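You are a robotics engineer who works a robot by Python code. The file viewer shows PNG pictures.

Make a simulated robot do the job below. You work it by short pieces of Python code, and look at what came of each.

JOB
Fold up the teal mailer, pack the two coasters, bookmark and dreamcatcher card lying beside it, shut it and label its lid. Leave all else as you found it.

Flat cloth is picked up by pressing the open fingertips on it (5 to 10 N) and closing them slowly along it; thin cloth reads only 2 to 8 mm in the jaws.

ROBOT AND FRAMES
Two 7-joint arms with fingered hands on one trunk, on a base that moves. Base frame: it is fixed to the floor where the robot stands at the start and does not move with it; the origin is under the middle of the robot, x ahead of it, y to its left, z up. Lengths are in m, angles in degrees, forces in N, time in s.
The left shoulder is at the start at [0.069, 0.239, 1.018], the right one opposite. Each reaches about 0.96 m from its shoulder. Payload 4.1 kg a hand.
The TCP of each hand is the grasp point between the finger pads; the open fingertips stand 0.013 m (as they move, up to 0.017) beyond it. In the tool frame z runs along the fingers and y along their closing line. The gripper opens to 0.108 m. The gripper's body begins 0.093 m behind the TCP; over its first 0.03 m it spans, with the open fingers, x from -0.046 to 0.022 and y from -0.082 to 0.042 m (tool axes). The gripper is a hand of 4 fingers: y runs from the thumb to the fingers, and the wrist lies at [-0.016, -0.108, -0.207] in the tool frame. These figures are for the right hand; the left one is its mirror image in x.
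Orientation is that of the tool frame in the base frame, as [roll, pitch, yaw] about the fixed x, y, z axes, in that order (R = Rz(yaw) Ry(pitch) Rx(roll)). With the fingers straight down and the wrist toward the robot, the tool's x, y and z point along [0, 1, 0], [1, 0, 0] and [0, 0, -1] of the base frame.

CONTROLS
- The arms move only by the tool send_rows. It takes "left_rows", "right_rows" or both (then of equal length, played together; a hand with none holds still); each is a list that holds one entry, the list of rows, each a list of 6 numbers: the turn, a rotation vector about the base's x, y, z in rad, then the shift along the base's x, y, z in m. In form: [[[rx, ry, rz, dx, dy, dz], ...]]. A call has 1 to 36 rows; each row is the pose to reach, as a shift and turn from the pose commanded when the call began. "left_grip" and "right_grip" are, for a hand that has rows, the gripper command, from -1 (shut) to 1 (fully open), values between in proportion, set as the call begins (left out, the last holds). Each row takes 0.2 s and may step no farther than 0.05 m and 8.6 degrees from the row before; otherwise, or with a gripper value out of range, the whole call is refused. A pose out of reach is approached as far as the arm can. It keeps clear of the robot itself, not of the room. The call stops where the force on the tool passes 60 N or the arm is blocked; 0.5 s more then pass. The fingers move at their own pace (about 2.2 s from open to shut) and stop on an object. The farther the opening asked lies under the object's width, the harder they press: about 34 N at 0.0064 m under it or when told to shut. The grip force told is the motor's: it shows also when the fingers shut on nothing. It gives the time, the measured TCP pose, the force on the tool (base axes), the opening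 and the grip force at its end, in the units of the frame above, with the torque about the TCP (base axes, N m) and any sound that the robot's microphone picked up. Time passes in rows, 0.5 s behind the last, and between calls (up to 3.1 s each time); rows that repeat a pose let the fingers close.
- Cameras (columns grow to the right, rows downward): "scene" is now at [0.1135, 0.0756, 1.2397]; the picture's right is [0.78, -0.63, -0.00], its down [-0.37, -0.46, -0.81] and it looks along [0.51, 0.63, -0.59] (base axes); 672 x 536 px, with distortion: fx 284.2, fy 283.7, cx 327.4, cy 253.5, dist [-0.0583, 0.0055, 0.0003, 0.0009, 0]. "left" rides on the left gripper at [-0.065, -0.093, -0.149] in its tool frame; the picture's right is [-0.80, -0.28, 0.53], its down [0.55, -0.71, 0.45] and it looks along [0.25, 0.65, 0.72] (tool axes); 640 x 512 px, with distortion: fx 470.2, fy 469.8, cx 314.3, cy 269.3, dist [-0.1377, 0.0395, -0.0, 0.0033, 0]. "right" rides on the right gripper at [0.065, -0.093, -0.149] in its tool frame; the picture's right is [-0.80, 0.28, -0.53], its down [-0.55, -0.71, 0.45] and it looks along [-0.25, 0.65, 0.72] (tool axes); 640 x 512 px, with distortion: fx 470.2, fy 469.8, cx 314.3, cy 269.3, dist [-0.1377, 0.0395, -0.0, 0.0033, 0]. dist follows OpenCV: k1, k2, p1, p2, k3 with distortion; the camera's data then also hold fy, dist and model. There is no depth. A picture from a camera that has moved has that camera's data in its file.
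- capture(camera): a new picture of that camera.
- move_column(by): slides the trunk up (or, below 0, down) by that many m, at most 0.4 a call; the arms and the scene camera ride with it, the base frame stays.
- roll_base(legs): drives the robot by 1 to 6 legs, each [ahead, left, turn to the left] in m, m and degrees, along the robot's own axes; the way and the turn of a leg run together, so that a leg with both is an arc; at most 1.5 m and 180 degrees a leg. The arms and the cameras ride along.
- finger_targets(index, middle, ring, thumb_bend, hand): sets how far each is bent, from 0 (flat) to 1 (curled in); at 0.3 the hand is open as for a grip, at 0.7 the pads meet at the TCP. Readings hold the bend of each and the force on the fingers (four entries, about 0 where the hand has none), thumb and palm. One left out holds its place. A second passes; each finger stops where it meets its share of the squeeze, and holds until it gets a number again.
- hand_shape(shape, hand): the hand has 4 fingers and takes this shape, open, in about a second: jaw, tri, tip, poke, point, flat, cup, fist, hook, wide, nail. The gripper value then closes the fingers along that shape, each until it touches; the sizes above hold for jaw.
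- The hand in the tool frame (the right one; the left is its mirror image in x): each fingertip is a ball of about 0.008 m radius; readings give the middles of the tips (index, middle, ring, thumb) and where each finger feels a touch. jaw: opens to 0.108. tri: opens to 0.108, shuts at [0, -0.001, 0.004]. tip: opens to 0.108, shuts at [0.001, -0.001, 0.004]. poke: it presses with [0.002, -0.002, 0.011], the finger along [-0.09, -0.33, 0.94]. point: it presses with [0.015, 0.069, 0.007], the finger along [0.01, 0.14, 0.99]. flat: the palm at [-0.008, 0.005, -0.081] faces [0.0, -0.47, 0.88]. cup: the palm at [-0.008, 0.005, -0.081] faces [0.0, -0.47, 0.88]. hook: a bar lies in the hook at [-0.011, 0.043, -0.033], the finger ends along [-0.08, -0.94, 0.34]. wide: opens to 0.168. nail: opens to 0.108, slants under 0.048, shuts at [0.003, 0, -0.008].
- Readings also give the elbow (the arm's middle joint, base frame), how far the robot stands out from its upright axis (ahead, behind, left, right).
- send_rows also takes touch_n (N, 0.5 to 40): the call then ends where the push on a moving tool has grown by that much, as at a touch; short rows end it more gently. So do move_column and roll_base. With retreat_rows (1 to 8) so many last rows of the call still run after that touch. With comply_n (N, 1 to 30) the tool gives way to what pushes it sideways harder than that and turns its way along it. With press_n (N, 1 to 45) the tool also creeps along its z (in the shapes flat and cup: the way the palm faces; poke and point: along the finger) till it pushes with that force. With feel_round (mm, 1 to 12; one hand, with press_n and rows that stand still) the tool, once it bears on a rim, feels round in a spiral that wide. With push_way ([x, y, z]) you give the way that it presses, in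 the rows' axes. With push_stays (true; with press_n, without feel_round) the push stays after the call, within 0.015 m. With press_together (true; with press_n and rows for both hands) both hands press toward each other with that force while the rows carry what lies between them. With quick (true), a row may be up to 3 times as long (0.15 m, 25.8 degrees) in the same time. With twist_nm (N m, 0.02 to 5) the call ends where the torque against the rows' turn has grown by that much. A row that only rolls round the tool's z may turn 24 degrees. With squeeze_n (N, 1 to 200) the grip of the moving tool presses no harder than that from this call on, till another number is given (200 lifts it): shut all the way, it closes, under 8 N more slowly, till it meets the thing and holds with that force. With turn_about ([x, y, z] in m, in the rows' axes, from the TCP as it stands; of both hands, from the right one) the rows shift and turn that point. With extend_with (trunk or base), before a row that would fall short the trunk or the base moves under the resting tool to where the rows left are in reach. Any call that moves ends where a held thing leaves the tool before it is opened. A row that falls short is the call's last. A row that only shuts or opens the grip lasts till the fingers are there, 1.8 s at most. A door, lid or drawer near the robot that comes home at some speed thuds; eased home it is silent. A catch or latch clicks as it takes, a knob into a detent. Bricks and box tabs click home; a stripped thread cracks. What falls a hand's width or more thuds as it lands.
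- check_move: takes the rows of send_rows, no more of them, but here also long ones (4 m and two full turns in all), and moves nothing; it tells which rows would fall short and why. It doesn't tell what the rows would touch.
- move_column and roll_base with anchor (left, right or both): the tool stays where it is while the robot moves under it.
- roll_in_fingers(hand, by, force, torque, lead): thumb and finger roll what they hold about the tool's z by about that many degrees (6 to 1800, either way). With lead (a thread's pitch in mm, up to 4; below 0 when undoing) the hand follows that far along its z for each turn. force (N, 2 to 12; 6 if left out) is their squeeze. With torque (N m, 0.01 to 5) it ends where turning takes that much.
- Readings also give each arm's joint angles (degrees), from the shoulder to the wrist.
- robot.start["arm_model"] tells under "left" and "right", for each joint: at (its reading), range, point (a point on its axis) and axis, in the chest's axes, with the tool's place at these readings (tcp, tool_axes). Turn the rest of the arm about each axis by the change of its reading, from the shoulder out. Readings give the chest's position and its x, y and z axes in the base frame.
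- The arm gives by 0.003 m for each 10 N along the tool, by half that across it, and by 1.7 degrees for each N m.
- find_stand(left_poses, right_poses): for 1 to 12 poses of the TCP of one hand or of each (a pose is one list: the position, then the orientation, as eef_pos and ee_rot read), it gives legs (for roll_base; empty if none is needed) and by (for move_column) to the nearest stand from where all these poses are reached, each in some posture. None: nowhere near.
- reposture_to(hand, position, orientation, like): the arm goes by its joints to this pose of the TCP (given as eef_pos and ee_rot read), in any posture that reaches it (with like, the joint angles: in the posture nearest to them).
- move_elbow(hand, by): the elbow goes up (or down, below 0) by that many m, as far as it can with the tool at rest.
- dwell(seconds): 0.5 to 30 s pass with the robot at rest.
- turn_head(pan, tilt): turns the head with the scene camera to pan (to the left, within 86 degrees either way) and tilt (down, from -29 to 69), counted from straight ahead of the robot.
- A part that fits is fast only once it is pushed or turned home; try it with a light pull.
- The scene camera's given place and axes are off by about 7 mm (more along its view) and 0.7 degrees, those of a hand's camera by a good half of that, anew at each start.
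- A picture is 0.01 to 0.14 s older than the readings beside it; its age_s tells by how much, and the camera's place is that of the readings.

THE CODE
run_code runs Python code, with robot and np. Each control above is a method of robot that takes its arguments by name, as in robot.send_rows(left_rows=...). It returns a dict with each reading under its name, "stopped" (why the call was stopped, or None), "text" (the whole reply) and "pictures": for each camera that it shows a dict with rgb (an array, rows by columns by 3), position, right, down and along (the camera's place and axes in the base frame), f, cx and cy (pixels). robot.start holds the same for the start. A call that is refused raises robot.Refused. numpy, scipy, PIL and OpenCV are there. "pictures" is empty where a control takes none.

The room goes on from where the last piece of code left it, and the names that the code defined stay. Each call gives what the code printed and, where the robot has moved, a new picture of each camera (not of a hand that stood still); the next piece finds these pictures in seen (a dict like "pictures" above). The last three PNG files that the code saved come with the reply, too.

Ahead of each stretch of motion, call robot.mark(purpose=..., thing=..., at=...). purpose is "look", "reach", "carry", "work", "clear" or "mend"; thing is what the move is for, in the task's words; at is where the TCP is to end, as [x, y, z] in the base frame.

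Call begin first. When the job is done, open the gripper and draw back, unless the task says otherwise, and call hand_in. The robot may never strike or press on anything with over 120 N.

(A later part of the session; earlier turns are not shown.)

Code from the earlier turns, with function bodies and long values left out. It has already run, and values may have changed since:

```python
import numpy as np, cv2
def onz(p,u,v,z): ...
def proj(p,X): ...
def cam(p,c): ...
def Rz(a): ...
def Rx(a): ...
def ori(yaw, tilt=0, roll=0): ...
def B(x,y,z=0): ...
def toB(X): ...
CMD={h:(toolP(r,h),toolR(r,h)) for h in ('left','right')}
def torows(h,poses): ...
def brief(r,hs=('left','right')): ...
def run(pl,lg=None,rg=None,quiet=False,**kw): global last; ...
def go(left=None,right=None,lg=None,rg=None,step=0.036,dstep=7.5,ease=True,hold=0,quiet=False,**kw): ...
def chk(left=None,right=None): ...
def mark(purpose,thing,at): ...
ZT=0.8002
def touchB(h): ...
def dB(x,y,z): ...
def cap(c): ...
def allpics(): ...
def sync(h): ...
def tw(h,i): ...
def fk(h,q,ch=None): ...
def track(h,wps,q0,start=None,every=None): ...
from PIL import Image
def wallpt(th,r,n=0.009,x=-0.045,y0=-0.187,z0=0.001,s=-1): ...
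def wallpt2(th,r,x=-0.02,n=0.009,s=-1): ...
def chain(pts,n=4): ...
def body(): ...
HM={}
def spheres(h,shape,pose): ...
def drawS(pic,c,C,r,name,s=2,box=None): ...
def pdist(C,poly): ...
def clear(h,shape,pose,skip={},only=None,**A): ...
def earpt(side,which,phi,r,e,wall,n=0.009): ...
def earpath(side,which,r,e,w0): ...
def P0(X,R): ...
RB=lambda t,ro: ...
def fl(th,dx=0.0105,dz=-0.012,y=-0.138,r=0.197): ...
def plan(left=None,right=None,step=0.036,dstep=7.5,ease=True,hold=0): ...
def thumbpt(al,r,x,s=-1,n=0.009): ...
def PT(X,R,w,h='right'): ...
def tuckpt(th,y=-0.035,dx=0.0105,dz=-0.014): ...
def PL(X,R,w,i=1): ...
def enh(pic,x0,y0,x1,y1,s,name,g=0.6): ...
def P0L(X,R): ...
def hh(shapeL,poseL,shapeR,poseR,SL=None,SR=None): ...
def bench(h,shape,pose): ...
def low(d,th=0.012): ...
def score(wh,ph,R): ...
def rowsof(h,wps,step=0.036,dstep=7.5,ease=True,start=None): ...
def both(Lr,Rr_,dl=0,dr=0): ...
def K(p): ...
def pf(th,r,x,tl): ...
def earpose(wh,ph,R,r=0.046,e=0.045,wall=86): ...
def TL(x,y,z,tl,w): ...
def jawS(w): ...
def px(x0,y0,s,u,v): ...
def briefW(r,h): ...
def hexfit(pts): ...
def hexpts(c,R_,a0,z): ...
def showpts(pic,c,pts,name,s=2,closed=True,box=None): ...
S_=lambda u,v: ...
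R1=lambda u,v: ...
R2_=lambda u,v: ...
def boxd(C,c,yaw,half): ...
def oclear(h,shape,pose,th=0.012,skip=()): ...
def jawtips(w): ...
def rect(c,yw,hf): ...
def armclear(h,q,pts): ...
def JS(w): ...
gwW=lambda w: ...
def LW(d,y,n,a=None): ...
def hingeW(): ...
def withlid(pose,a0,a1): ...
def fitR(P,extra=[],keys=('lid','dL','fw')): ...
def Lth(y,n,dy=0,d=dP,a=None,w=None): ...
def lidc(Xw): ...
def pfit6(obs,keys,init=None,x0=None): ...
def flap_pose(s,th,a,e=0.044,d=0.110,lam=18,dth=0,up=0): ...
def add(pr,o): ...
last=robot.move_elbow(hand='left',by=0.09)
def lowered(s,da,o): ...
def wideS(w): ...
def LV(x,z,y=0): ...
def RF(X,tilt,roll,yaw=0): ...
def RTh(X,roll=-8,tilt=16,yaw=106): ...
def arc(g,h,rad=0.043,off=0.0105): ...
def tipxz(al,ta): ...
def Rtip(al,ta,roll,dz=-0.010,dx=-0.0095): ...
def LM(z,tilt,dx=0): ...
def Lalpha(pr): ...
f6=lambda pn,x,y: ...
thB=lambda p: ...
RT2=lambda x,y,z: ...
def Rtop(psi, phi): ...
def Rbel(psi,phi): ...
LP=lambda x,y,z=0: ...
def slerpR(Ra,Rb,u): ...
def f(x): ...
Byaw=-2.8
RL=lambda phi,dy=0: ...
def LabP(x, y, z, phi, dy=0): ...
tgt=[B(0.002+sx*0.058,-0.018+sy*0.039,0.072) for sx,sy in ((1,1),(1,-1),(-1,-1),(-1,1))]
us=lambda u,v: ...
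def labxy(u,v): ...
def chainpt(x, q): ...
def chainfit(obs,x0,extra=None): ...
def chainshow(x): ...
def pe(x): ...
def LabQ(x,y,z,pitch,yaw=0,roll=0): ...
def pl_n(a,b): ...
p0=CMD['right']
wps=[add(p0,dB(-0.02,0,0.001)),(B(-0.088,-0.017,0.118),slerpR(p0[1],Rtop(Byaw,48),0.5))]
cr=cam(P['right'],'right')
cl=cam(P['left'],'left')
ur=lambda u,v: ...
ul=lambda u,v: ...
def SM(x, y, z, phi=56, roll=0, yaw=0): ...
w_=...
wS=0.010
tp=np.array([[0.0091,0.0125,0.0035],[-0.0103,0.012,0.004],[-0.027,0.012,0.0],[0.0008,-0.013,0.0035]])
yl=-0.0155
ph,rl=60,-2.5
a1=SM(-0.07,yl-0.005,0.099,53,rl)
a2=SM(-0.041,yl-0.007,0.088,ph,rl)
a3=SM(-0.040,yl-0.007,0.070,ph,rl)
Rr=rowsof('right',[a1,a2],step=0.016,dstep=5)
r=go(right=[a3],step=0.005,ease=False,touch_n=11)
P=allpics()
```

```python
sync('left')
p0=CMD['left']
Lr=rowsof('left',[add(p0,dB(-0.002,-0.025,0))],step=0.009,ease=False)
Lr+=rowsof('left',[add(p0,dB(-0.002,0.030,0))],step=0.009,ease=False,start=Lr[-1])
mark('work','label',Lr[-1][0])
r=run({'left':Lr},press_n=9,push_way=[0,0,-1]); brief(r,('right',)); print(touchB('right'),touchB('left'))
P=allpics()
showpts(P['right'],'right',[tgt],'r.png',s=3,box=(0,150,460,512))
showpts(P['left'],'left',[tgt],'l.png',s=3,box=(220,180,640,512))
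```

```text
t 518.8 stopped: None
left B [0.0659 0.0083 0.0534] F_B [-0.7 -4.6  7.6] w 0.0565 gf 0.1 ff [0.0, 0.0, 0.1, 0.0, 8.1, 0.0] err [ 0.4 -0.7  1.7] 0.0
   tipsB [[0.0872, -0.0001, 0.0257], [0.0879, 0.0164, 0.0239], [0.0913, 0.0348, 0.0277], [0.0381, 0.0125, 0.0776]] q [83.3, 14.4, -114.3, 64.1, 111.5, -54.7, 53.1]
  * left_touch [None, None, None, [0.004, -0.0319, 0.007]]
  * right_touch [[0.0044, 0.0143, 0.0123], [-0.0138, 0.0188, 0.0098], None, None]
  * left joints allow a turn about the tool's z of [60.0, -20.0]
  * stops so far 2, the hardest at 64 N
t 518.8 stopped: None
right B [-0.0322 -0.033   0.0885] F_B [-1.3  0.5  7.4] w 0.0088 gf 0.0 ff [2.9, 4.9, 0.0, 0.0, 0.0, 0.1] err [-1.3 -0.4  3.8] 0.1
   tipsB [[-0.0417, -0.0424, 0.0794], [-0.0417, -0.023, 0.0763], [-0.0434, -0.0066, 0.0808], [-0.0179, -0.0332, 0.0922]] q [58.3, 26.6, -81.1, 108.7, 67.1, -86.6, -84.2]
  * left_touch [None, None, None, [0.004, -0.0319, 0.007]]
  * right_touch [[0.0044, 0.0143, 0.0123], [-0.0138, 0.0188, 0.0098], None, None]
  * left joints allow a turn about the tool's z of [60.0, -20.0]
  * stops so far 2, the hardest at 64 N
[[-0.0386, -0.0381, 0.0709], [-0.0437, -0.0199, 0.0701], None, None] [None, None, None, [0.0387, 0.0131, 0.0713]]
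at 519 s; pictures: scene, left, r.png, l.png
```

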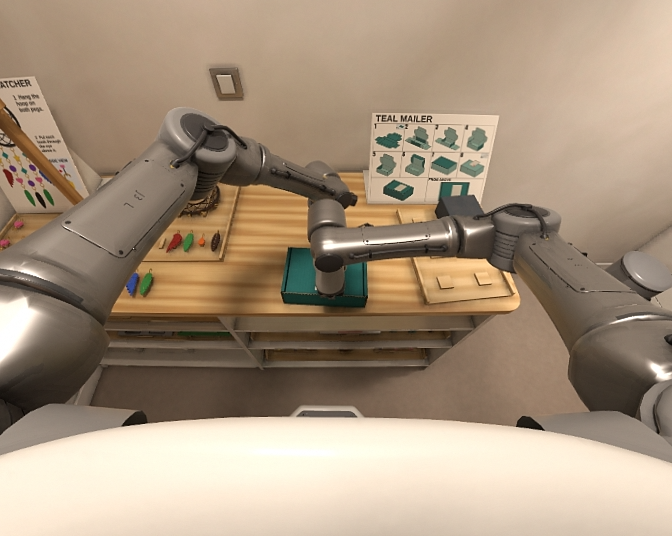

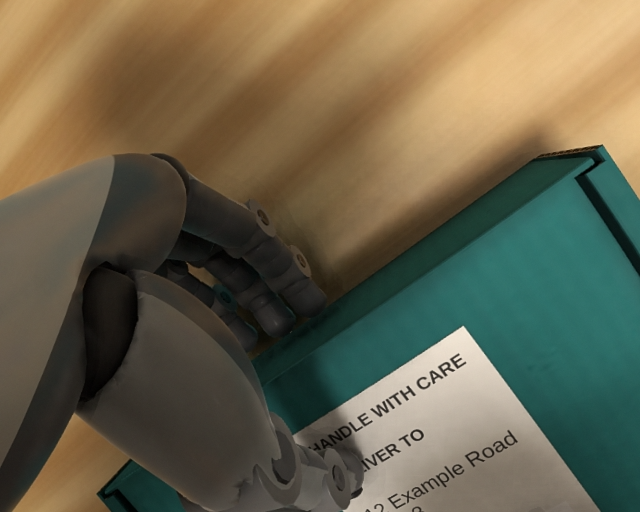

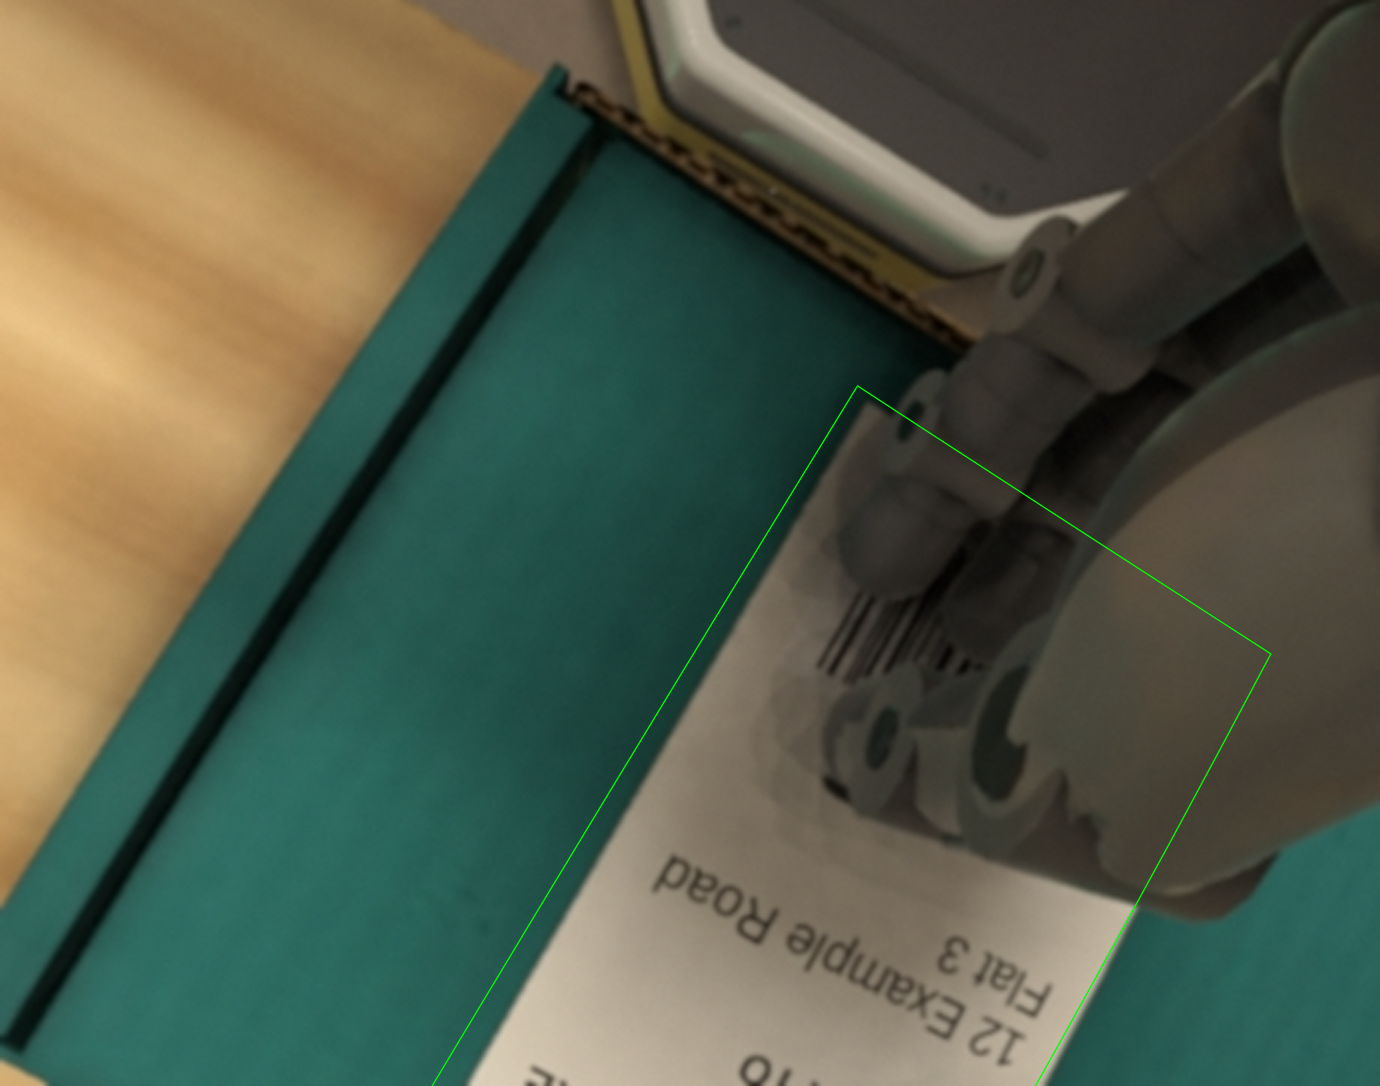

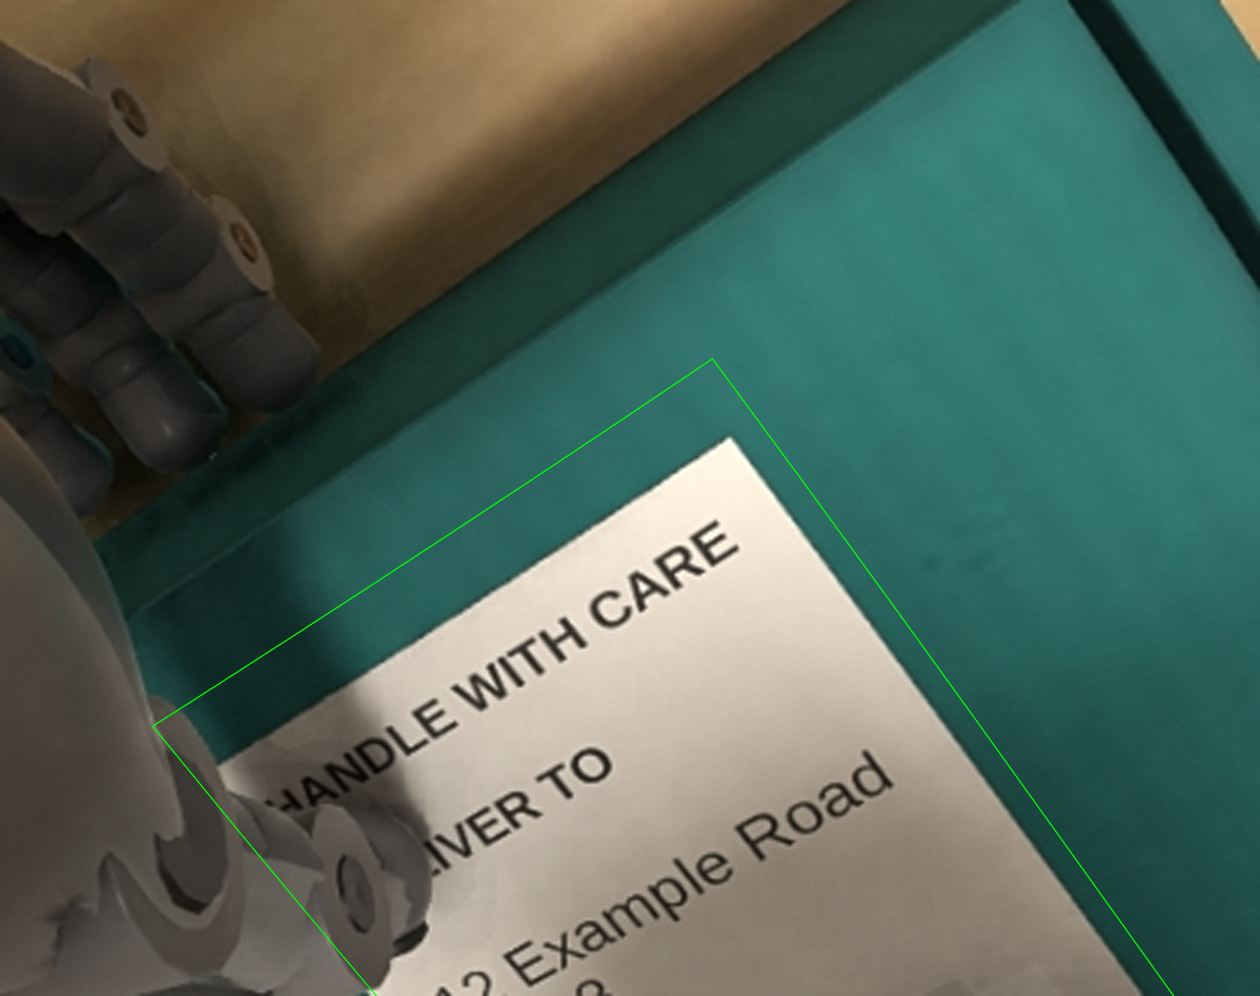

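```python
sync('right'); p0=CMD['right']
for dx in (0.038,0.032,0.027):
    U=[add(p0,dB(dx,-0.002,0)),add(p0,dB(dx,0.031,0)),add(p0,dB(0.0,0.031,0))]
    print(dx,[hh(JS(0.056),CMD['left'],JS(0.01),p) for p in U]); chk(right=U)
```

```text
0.038 [(0.032, 36, 24), (0.013, 37, 36), (0.046, 36, 36)]
right hand would fall short: row 1, 2 (row 1: the arm would meet the other arm; short by 0.018 m and 0.0 degrees; another posture of the arm reaches the last pose; with extend_with the robot looks for a place from which the rows are in reach)
right fingertips at the last pose, as now bent (base frame): [[0.291, 0.605, 0.874], [0.285, 0.623, 0.872], [0.277, 0.639, 0.876], [0.31, 0.622, 0.887]]
0.032 [(0.037, 36, 24), (0.018, 36, 36), (0.046, 36, 36)]
right hand would fall short: row 1 (row 1: the arm would meet the other arm; short by 0.018 m and 0.0 degrees; another posture of the arm reaches the last pose; with extend_with the robot looks for a place from which the rows are in reach)
right fingertips at the last pose, as now bent (base frame): [[0.291, 0.605, 0.874], [0.285, 0.623, 0.872], [0.277, 0.639, 0.876], [0.31, 0.622, 0.887]]
0.027 [(0.042, 36, 24), (0.022, 36, 36), (0.046, 36, 36)]
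right hand would fall short: row 1 (row 1: the arm would meet the other arm; short by 0.013 m and 0.0 degrees; another posture of the arm reaches the last pose; with extend_with the robot looks for a place from which the rows are in reach)
right fingertips at the last pose, as now bent (base frame): [[0.291, 0.605, 0.874], [0.285, 0.623, 0.872], [0.277, 0.639, 0.876], [0.31, 0.622, 0.887]]
at 519 s; pictures: scene
```

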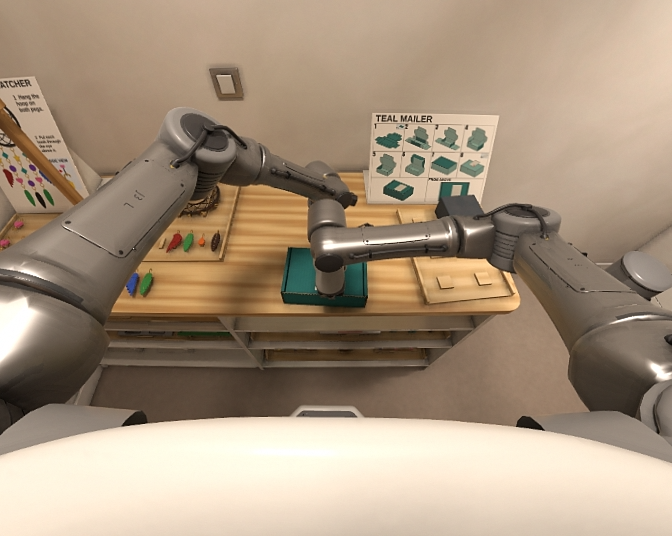

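```python
l0=CMD['left']
for dl in ((0.024,0.0),(0.024,0.03),(0.024,0.06)):
    l1=add(l0,dB(dl[0],dl[1],0))
    U=[p0,p0,add(p0,dB(0.018,-0.001,0)),add(p0,dB(0.036,-0.002,0)),add(p0,dB(0.036,0.015,0)),add(p0,dB(0.036,0.031,0)),add(p0,dB(0.0,0.031,0))]
    Ls=[add(l0,dB(dl[0]/2,dl[1]/2,0))]+[l1]*6
    c=robot.check_move(left_rows=[torows('left',Ls)],right_rows=[torows('right',U)]); print(dl,c['text'].split('\n')[:2])
```

```text
(0.024, 0.0) ['right hand would fall short: row 5, 6 (row 5: the arm would meet the other arm; short by 0.018 m and 0.0 degrees; another posture of the arm reaches the last pose; with extend_with the robot looks for a place from which the rows are in reach)', 'left fingertips at the last pose, as now bent (base frame): [[0.429, 0.668, 0.822], [0.424, 0.684, 0.821], [0.422, 0.702, 0.824], [0.378, 0.664, 0.874]]']
(0.024, 0.03) ['right hand would fall short: row 6 (row 6: the arm would meet the other arm; short by 0.006 m and 0.0 degrees; another posture of the arm reaches the last pose; with extend_with the robot looks for a place from which the rows are in reach)', 'left fingertips at the last pose, as now bent (base frame): [[0.419, 0.696, 0.822], [0.414, 0.712, 0.821], [0.412, 0.73, 0.824], [0.367, 0.692, 0.874]]']
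(0.024, 0.06) ['every row is in reach', 'left fingertips at the last pose, as now bent (base frame): [[0.409, 0.724, 0.822], [0.404, 0.74, 0.821], [0.401, 0.758, 0.824], [0.357, 0.72, 0.874]]']
at 519 s; pictures: scene
```

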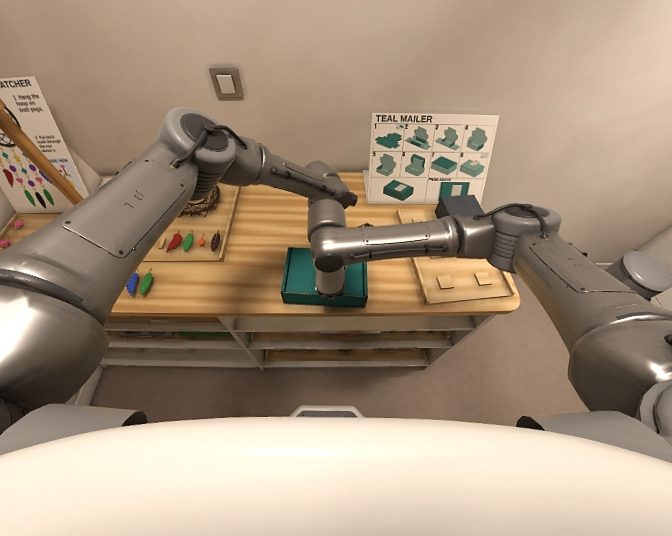

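```python
Lr=rowsof('left',[add(l0,dB(0.012,0.006,0)),add(l0,dB(0.024,0.060,0))],step=0.012,ease=False)
mark('work','label',Lr[-1][0])
r=run({'left':Lr},press_n=10,push_way=[0,0,-1],push_stays=True)
sync('right'); p0=CMD['right']
Rr=[]; st=p0
for w in (add(p0,dB(0.037,-0.002,0)),add(p0,dB(0.037,0.031,0)),add(p0,dB(-0.002,0.031,0))):
    Rr+=rowsof('right',[w],step=0.0085,ease=False,start=st); st=w
mark('work','label',Rr[-1][0])
r=run({'right':Rr},press_n=10,push_way=[0,0,-1]); brief(r,('left',)); print(touchB('right'),touchB('left'))
P=allpics()
showpts(P['right'],'right',[tgt],'r.png',s=3,box=(0,150,460,512))
showpts(P['left'],'left',[tgt],'l.png',s=2)
```

```text
t 520.5 stopped: None
left B [0.0898 0.0652 0.0537] F_B [-0.1 -6.9 12.1] w 0.0557 gf 0.0 ff [0.1, 0.0, 0.0, 0.0, 11.9, 0.1] err [ 0.8 -1.1  2.7] 0.0
   tipsB [[0.1111, 0.057, 0.0259], [0.1118, 0.0735, 0.0242], [0.1151, 0.0919, 0.028], [0.0632, 0.0691, 0.0775]] q [80.5, 18.6, -112.0, 60.3, 111.0, -57.4, 45.8]
  * left_still pressing with 10
  * left_touch [None, None, None, [0.0018, -0.0324, 0.0068]]
  * right_touch [[0.0038, 0.0132, 0.0132], [-0.0147, 0.0188, 0.0086], None, None]
  * left joints allow a turn about the tool's z of [50.0, -40.0]
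  * stops so far 2, the hardest at 64 N
t 523.7 stopped: None
right B [-0.0311 -0.0015  0.0865] F_B [3.4 0.7 8.6] w 0.0099 gf 0.1 ff [4.7, 4.3, 0.0, 0.0, 0.0, 0.0] err [0.1 0.1 2. ] 0.0
   tipsB [[-0.0399, -0.0098, 0.0775], [-0.0393, 0.0083, 0.0767], [-0.0422, 0.0248, 0.0787], [-0.0167, -0.0018, 0.0903]] q [59.5, 22.3, -81.4, 105.2, 67.1, -86.8, -83.2]
  * left_still pressing with 10
  * left_touch [None, None, None, [0.003, -0.0314, 0.0065]]
  * right_touch [[0.004, 0.0146, 0.0129], [-0.014, 0.0179, 0.0085], None, None]
  * right joints allow a turn about the tool's z of [150.0, -160.0]
  * stops so far 2, the hardest at 64 N
t 523.7 stopped: None
left B [0.0886 0.0673 0.0542] F_B [-0.1 -4.7  9.2] w 0.0553 gf 0.1 ff [0.0, 0.1, 0.0, 0.1, 9.5, 0.0] err [-0.2  1.   3.2] 0.1
   tipsB [[0.1099, 0.0589, 0.0264], [0.1106, 0.0754, 0.0247], [0.114, 0.0938, 0.0284], [0.062, 0.0712, 0.078]] q [80.7, 19.0, -112.0, 60.9, 110.8, -57.3, 45.9]
  * left_still pressing with 10
  * left_touch [None, None, None, [0.003, -0.0314, 0.0065]]
  * right_touch [[0.004, 0.0146, 0.0129], [-0.014, 0.0179, 0.0085], None, None]
  * right joints allow a turn about the tool's z of [150.0, -160.0]
  * stops so far 2, the hardest at 64 N
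[[-0.0373, -0.0063, 0.0682], [-0.0423, 0.0118, 0.0696], None, None] [None, None, None, [0.0621, 0.0711, 0.0721]]
at 524 s; pictures: scene, right, left, r.png, l.png
```

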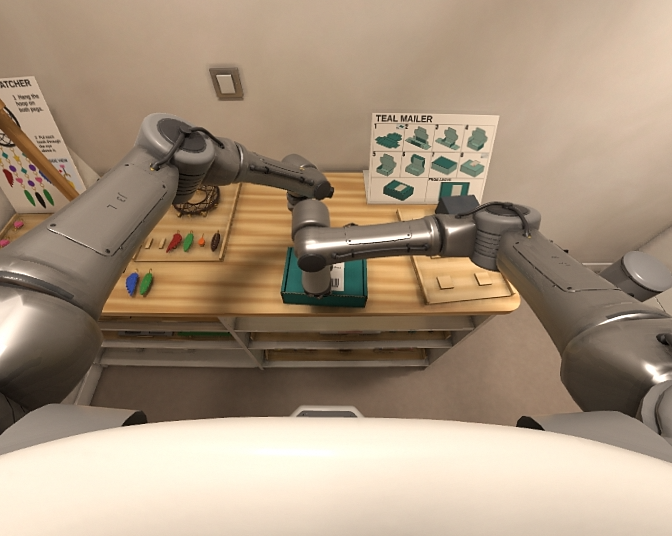

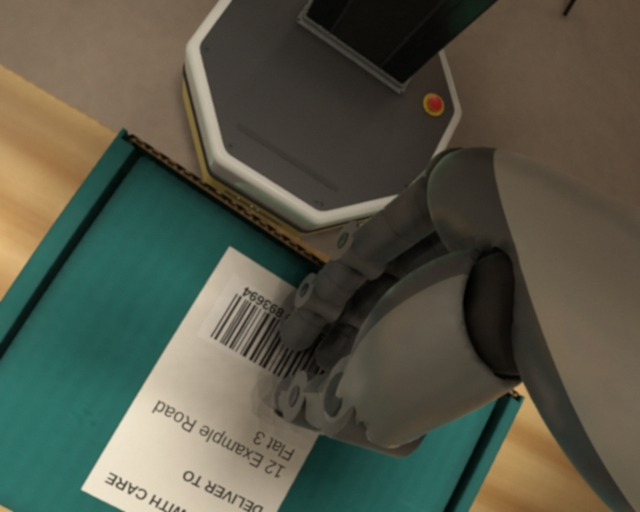

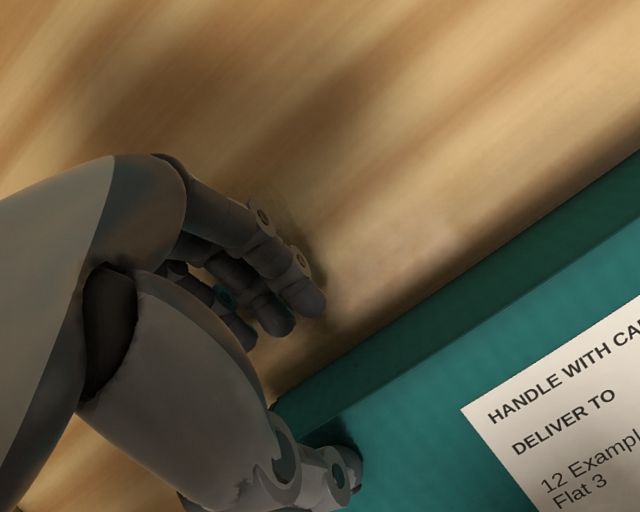

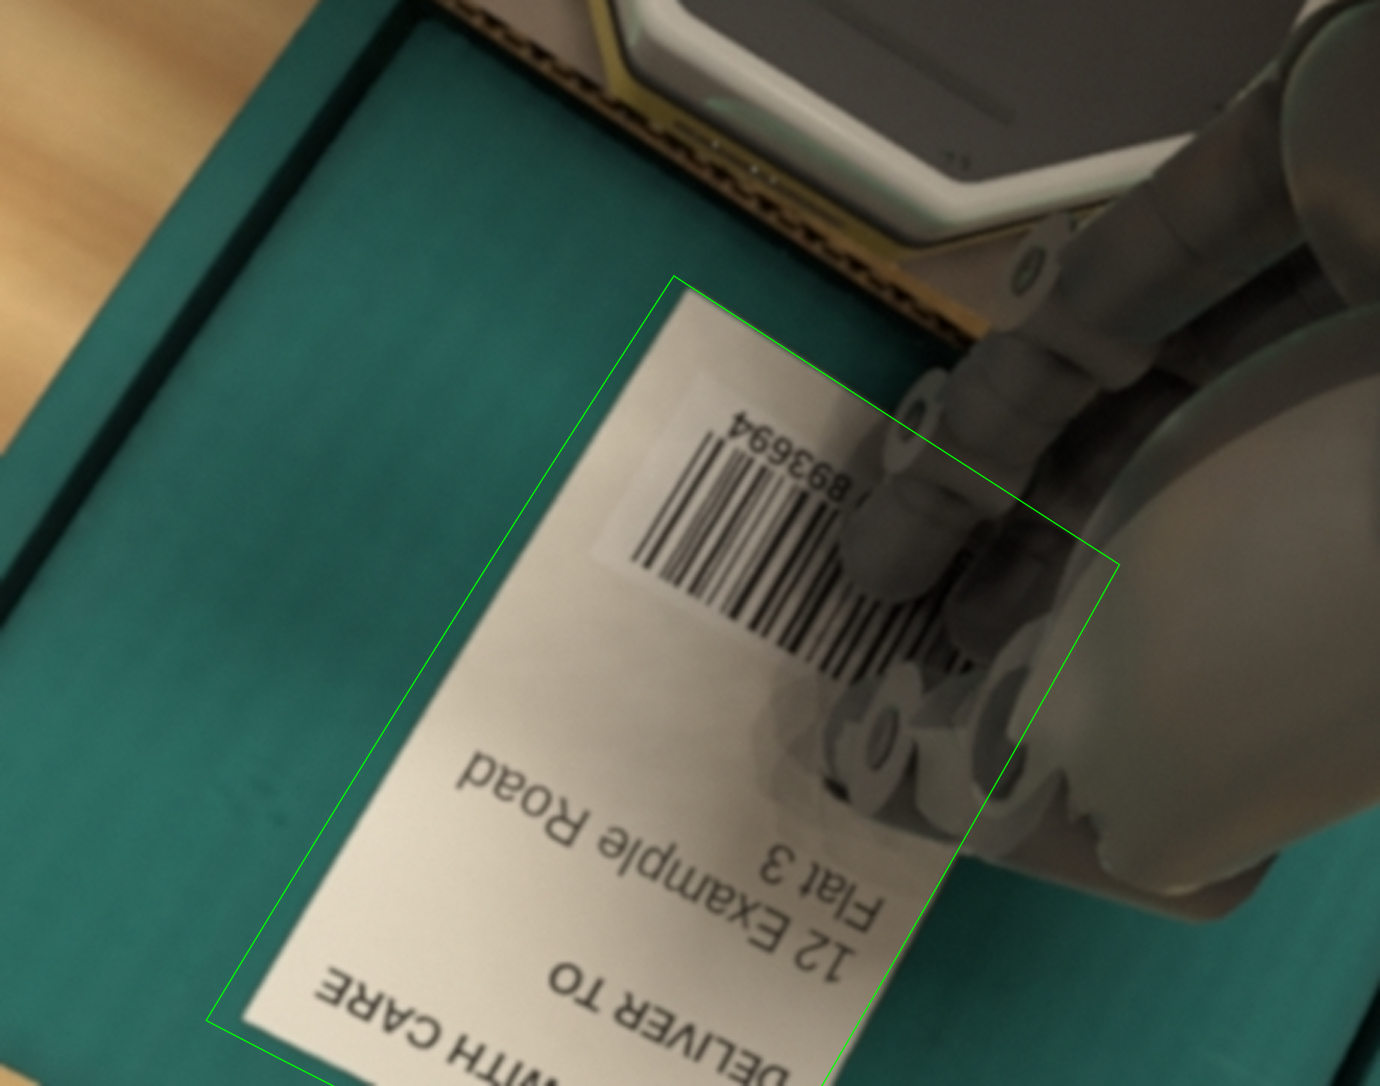

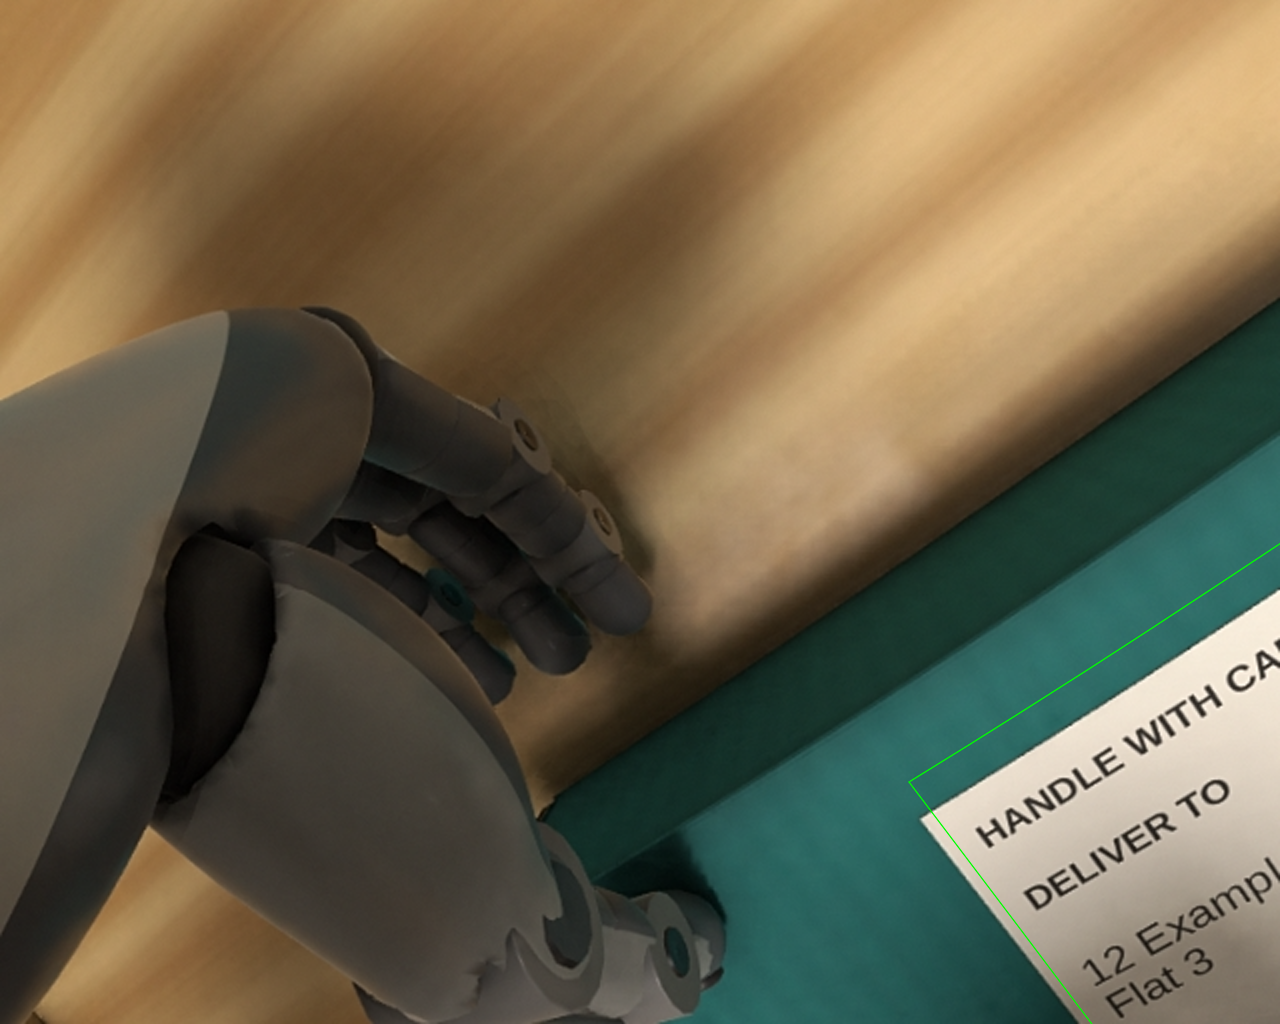

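```python
sync('left');sync('right')
l0,p0=CMD['left'],CMD['right']
wl=[add(l0,dB(0.003,0.006,0.05)),(np.array([0.60,0.66,1.0]),ori(-4.6,-30,0))]
wr=[add(p0,dB(-0.006,-0.008,0.045)),(np.array([0.50,0.33,0.985]),Rtop(Byaw,50)),(np.array([0.52,0.17,1.0]),Rtop(Byaw,38))]
track('left',wl,last['left_joint angles'],start=l0); track('right',wr,last['right_joint angles'],start=p0)
pl=plan(wl,wr,0.032,6,True,0)
HM['w168']=wideS(0.168)
for a,b in zip(pl['left'],pl['right']): print(toB(a[0]).round(3),toB(b[0]).round(3),hh(JS(0.108),a,'w168',b),low(clear('right','w168',b,only=['lid','fw','oR']),0.02),low(clear('left',JS(0.108),a,only=['lid','bw','oL']),0.02),bench('left',JS(0.108),a))
chk(left=wl,right=wr)
```

```text
[0.091 0.074 0.102] [  85.   23. -112.   67.  112.  -59.   47.] err 0.0000 elbow [0.48 0.7  1.32] wrist [0.71 0.54 1.12]
[0.049 0.205 0.2  ] [ 101.   52. -127.  109.   87.  -39.   69.] err 0.0000 elbow [0.43 0.85 1.47] wrist [0.61 0.68 1.23]
[-0.037 -0.01   0.129] [ 62.  25. -79. 110.  71. -90. -81.] err 0.0000 elbow [0.44 0.14 1.19] wrist [0.5  0.48 1.16]
[-0.035 -0.129  0.185] [ 59.  45. -77. 133.  62. -89. -79.] err 0.0000 elbow [0.4  0.01 1.23] wrist [0.45 0.35 1.21]
[-0.007 -0.288  0.2  ] [ 49.  71. -77. 140.  46. -77. -92.] err 0.0000 elbow [ 0.29 -0.12  1.28] wrist [0.42 0.19 1.21]
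[0.089 0.068 0.063] [-0.034 -0.003  0.102] (0.066, 42, 36) {} {} (0.008, 0)
[0.091 0.071 0.084] [-0.037 -0.01   0.13 ] (0.078, 42, 36) {} {} (0.029, 0)
[0.091 0.074 0.102] [-0.038 -0.026  0.148] (0.086, 70, 36) {} {} (0.047, 0)
[0.09  0.079 0.117] [-0.038 -0.054  0.163] (0.093, 70, 36) {} {} (0.063, 0)
[0.088 0.087 0.131] [-0.037 -0.088  0.175] (0.114, 70, 36) {} {} (0.079, 0)
[0.085 0.098 0.145] [-0.035 -0.121  0.183] (0.146, 70, 36) {} {} (0.095, 0)
[0.081 0.112 0.158] [-0.033 -0.151  0.188] (0.181, 70, 36) {} {} (0.109, 0)
[0.076 0.129 0.17 ] [-0.03  -0.181  0.192] (0.222, 70, 36) {} {} (0.123, 0)
[0.07  0.148 0.181] [-0.025 -0.211  0.196] (0.265, 70, 69) {} {} (0.135, 0)
[0.062 0.169 0.19 ] [-0.018 -0.241  0.198] (0.304, 70, 69) {} {} (0.145, 0)
[0.054 0.193 0.197] [-0.011 -0.272  0.2  ] (0.347, 70, 69) {} {} (0.154, 0)
[0.049 0.205 0.2  ] [-0.007 -0.288  0.2  ] (0.371, 70, 69) {} {} (0.158, 0)
every row is in reach
left fingertips at the last pose, as now bent (base frame): [[0.332, 0.842, 0.978], [0.327, 0.859, 0.976], [0.324, 0.876, 0.981], [0.27, 0.834, 1.014]]
right fingertips at the last pose, as now bent (base frame): [[0.412, 0.346, 0.986], [0.406, 0.363, 0.986], [0.397, 0.378, 0.988], [0.425, 0.359, 1.006]]
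at 524 s; pictures: scene
```

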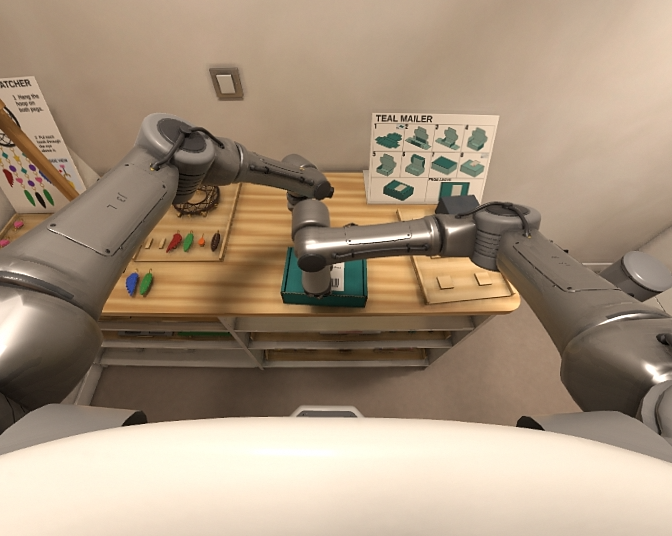

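```python
wr[1]=(np.array([0.51,0.33,0.98]),Rtop(Byaw,50)); wr[2]=(np.array([0.54,0.17,0.99]),Rtop(Byaw,38))
pl=plan(wl,wr,0.032,6,True,0)
mark('clear','labelled mailer',wr[-1][0])
r=run({h:ps[:2] for h,ps in pl.items()},quiet=True)
Pm=allpics()
r=run({h:ps[2:] for h,ps in pl.items()},lg=1,rg=1)
P=allpics()
enh(P['scene'],270,235,380,320,10,'s.png',g=0.8)
Image.fromarray(np.asarray(Pm['right']['rgb'])).resize((1280,1024)).save('r.png')
Image.fromarray(np.asarray(P['left']['rgb'])).resize((1280,1024)).save('l.png')
```

```text
t 527.1 stopped: None
left B [0.0502 0.2075 0.1994] F_B [0.8 0.5 0.3] w 0.107 gf 0.0 ff [0.0, 0.0, 0.0, 0.0, 0.0, 0.1] err [ 1.4  2.  -0.4] 0.6
   tipsB [[0.1023, 0.1977, 0.1652], [0.1031, 0.2161, 0.1654], [0.1045, 0.2328, 0.1685], [-0.0034, 0.2169, 0.2275]] q [99.3, 53.1, -124.5, 109.5, 84.6, -41.1, 70.4]
right B [ 0.0116 -0.287   0.187 ] F_B [0.1 0.1 0.5] w 0.1599 gf 0.0 ff [0.0, 0.1, 0.0, 0.0, 0.0, 0.0] err [-1.2 -0.  -2.8] 0.4
   tipsB [[-0.0546, -0.2961, 0.1279], [-0.0546, -0.2777, 0.1278], [-0.0583, -0.2587, 0.1293], [0.0541, -0.277, 0.2653]] q [49.6, 69.6, -78.0, 136.3, 46.0, -74.3, -93.3]
  * left joints allow a turn about the tool's z of [130.0, -140.0]
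  * right joints allow a turn about the tool's z of [180.0, -110.0]
  * stops so far 2, the hardest at 64 N
at 527 s; pictures: scene, right, left, s.png, r.png, l.png
```

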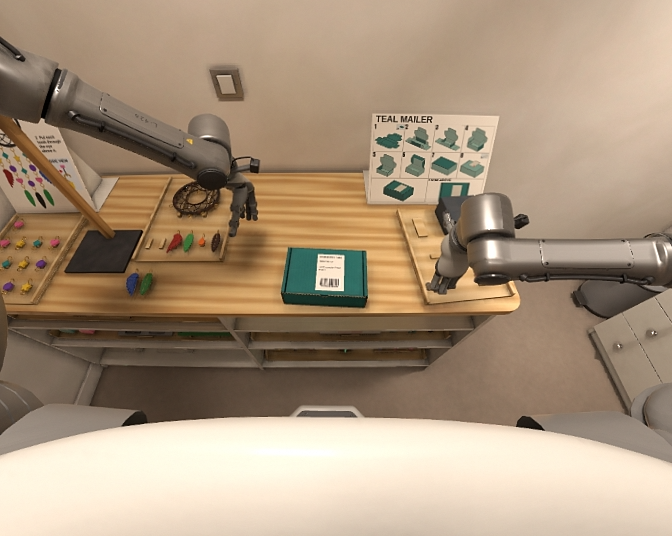

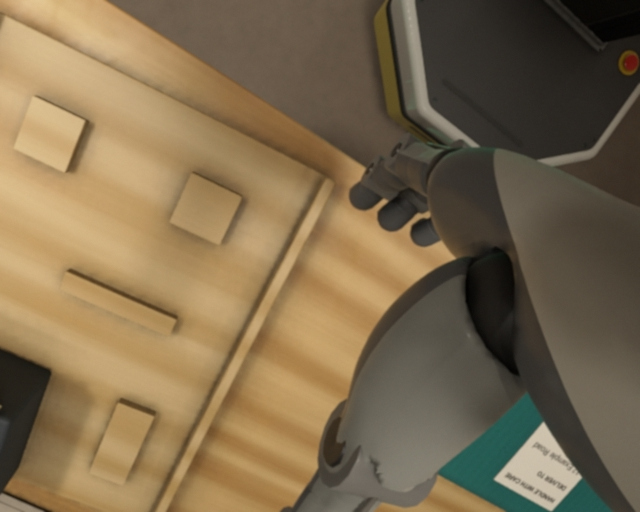

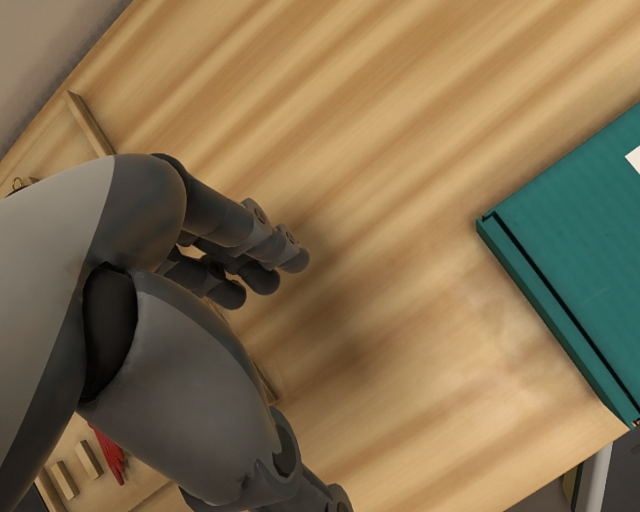

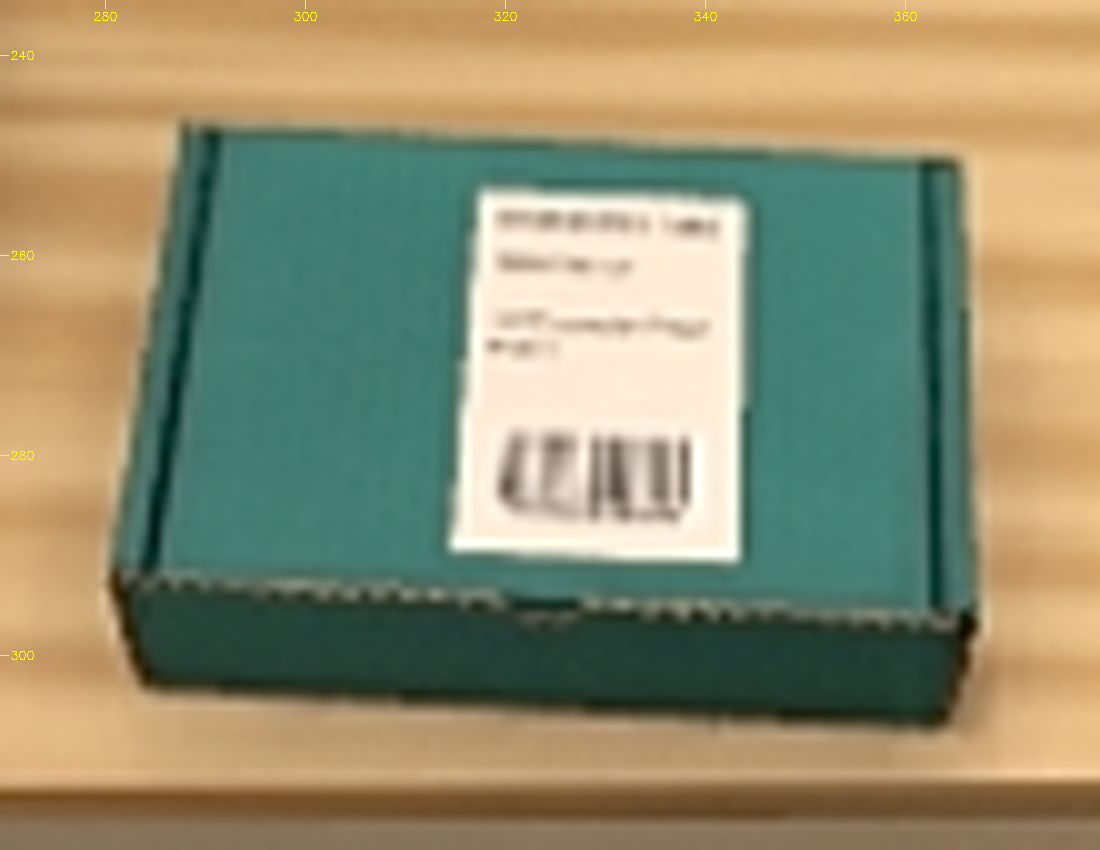

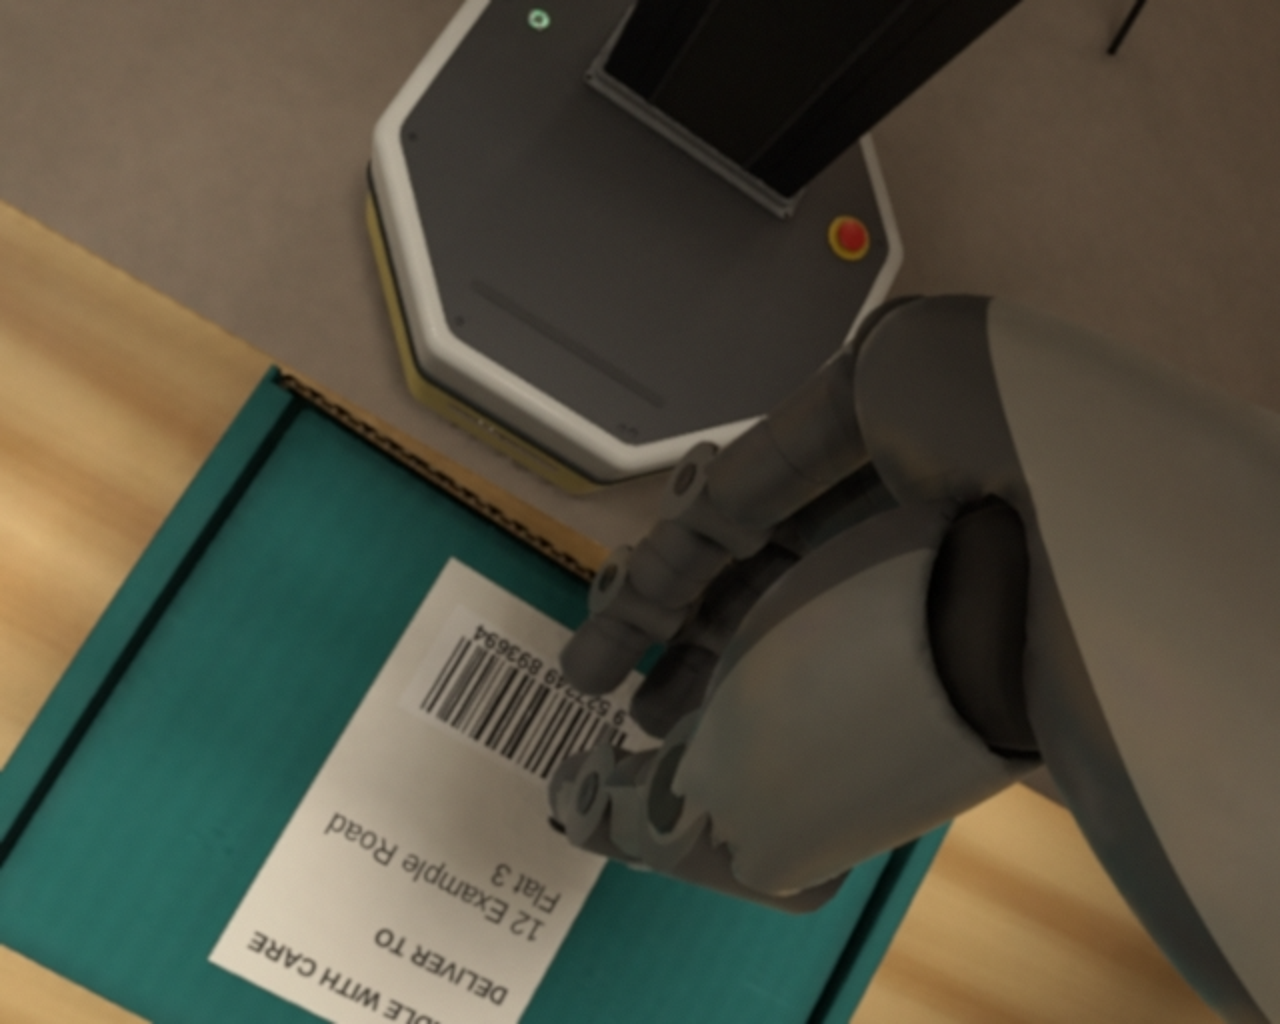

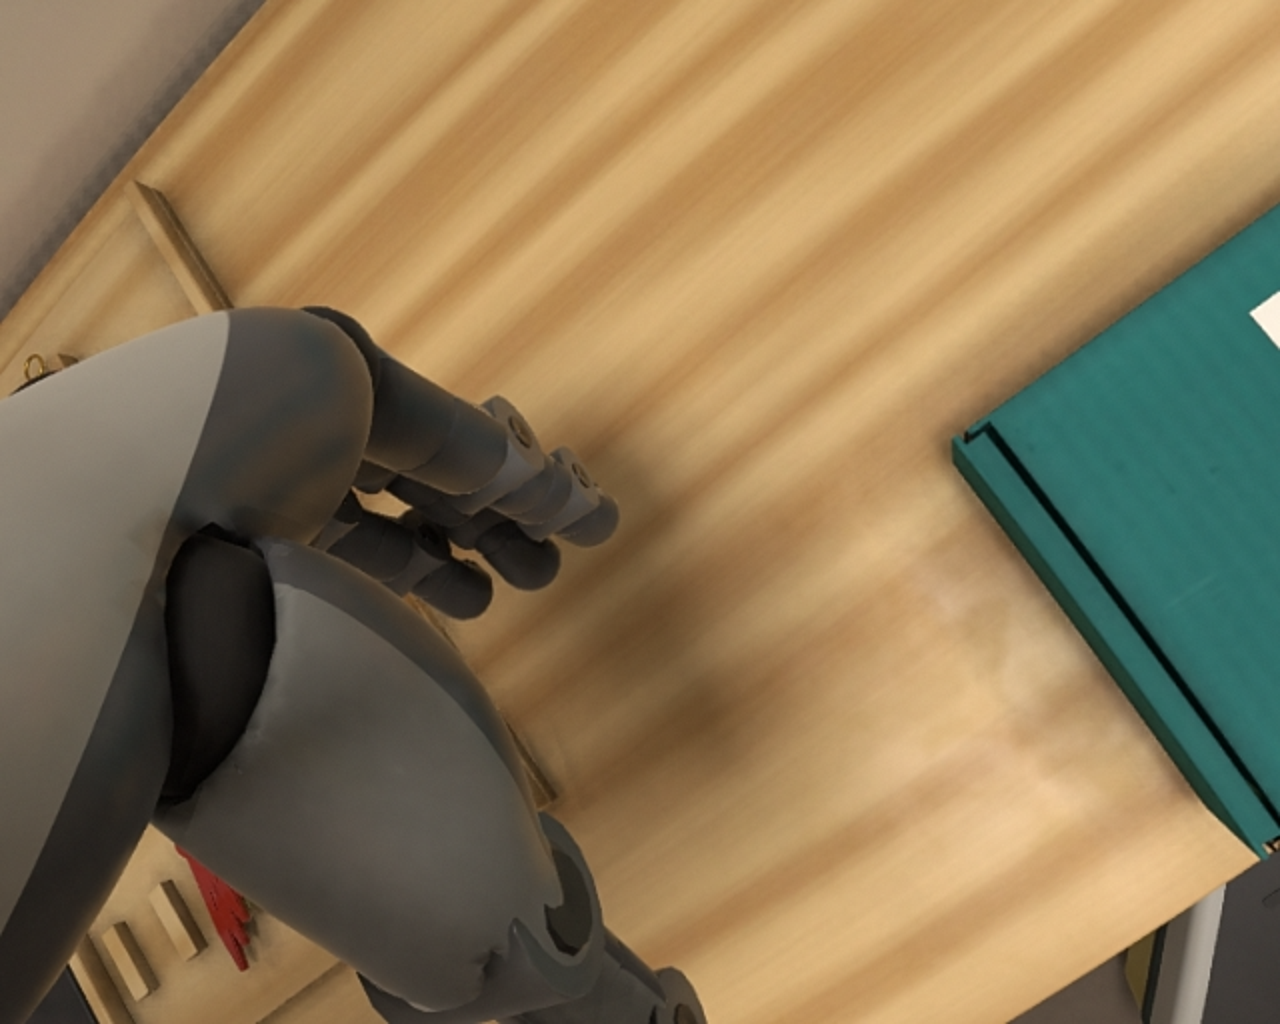

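```python
def topview(pic,z=0.81,x0=0.38,x1=1.1,y0=-0.16,y1=1.5,s=800):
    p=cam(pic,'scene'); xs=np.arange(x1,x0,-1/s); ys=np.arange(y1,y0,-1/s)
    X,Y=np.meshgrid(xs,ys,indexing='ij'); pts=np.c_[X.ravel(),Y.ravel(),np.full(X.size,z)]
    uv=proj(p,pts).astype(np.float32)
    return cv2.remap(np.ascontiguousarray(pic['rgb']),uv[:,0].reshape(X.shape),uv[:,1].reshape(X.shape),cv2.INTER_CUBIC)
a=topview(robot.start['pictures']['scene']); b=topview(cap('scene'))
Image.fromarray(np.r_[a,b]).save('cmp.png')
```

```text
at 527 s; pictures: cmp.png
```

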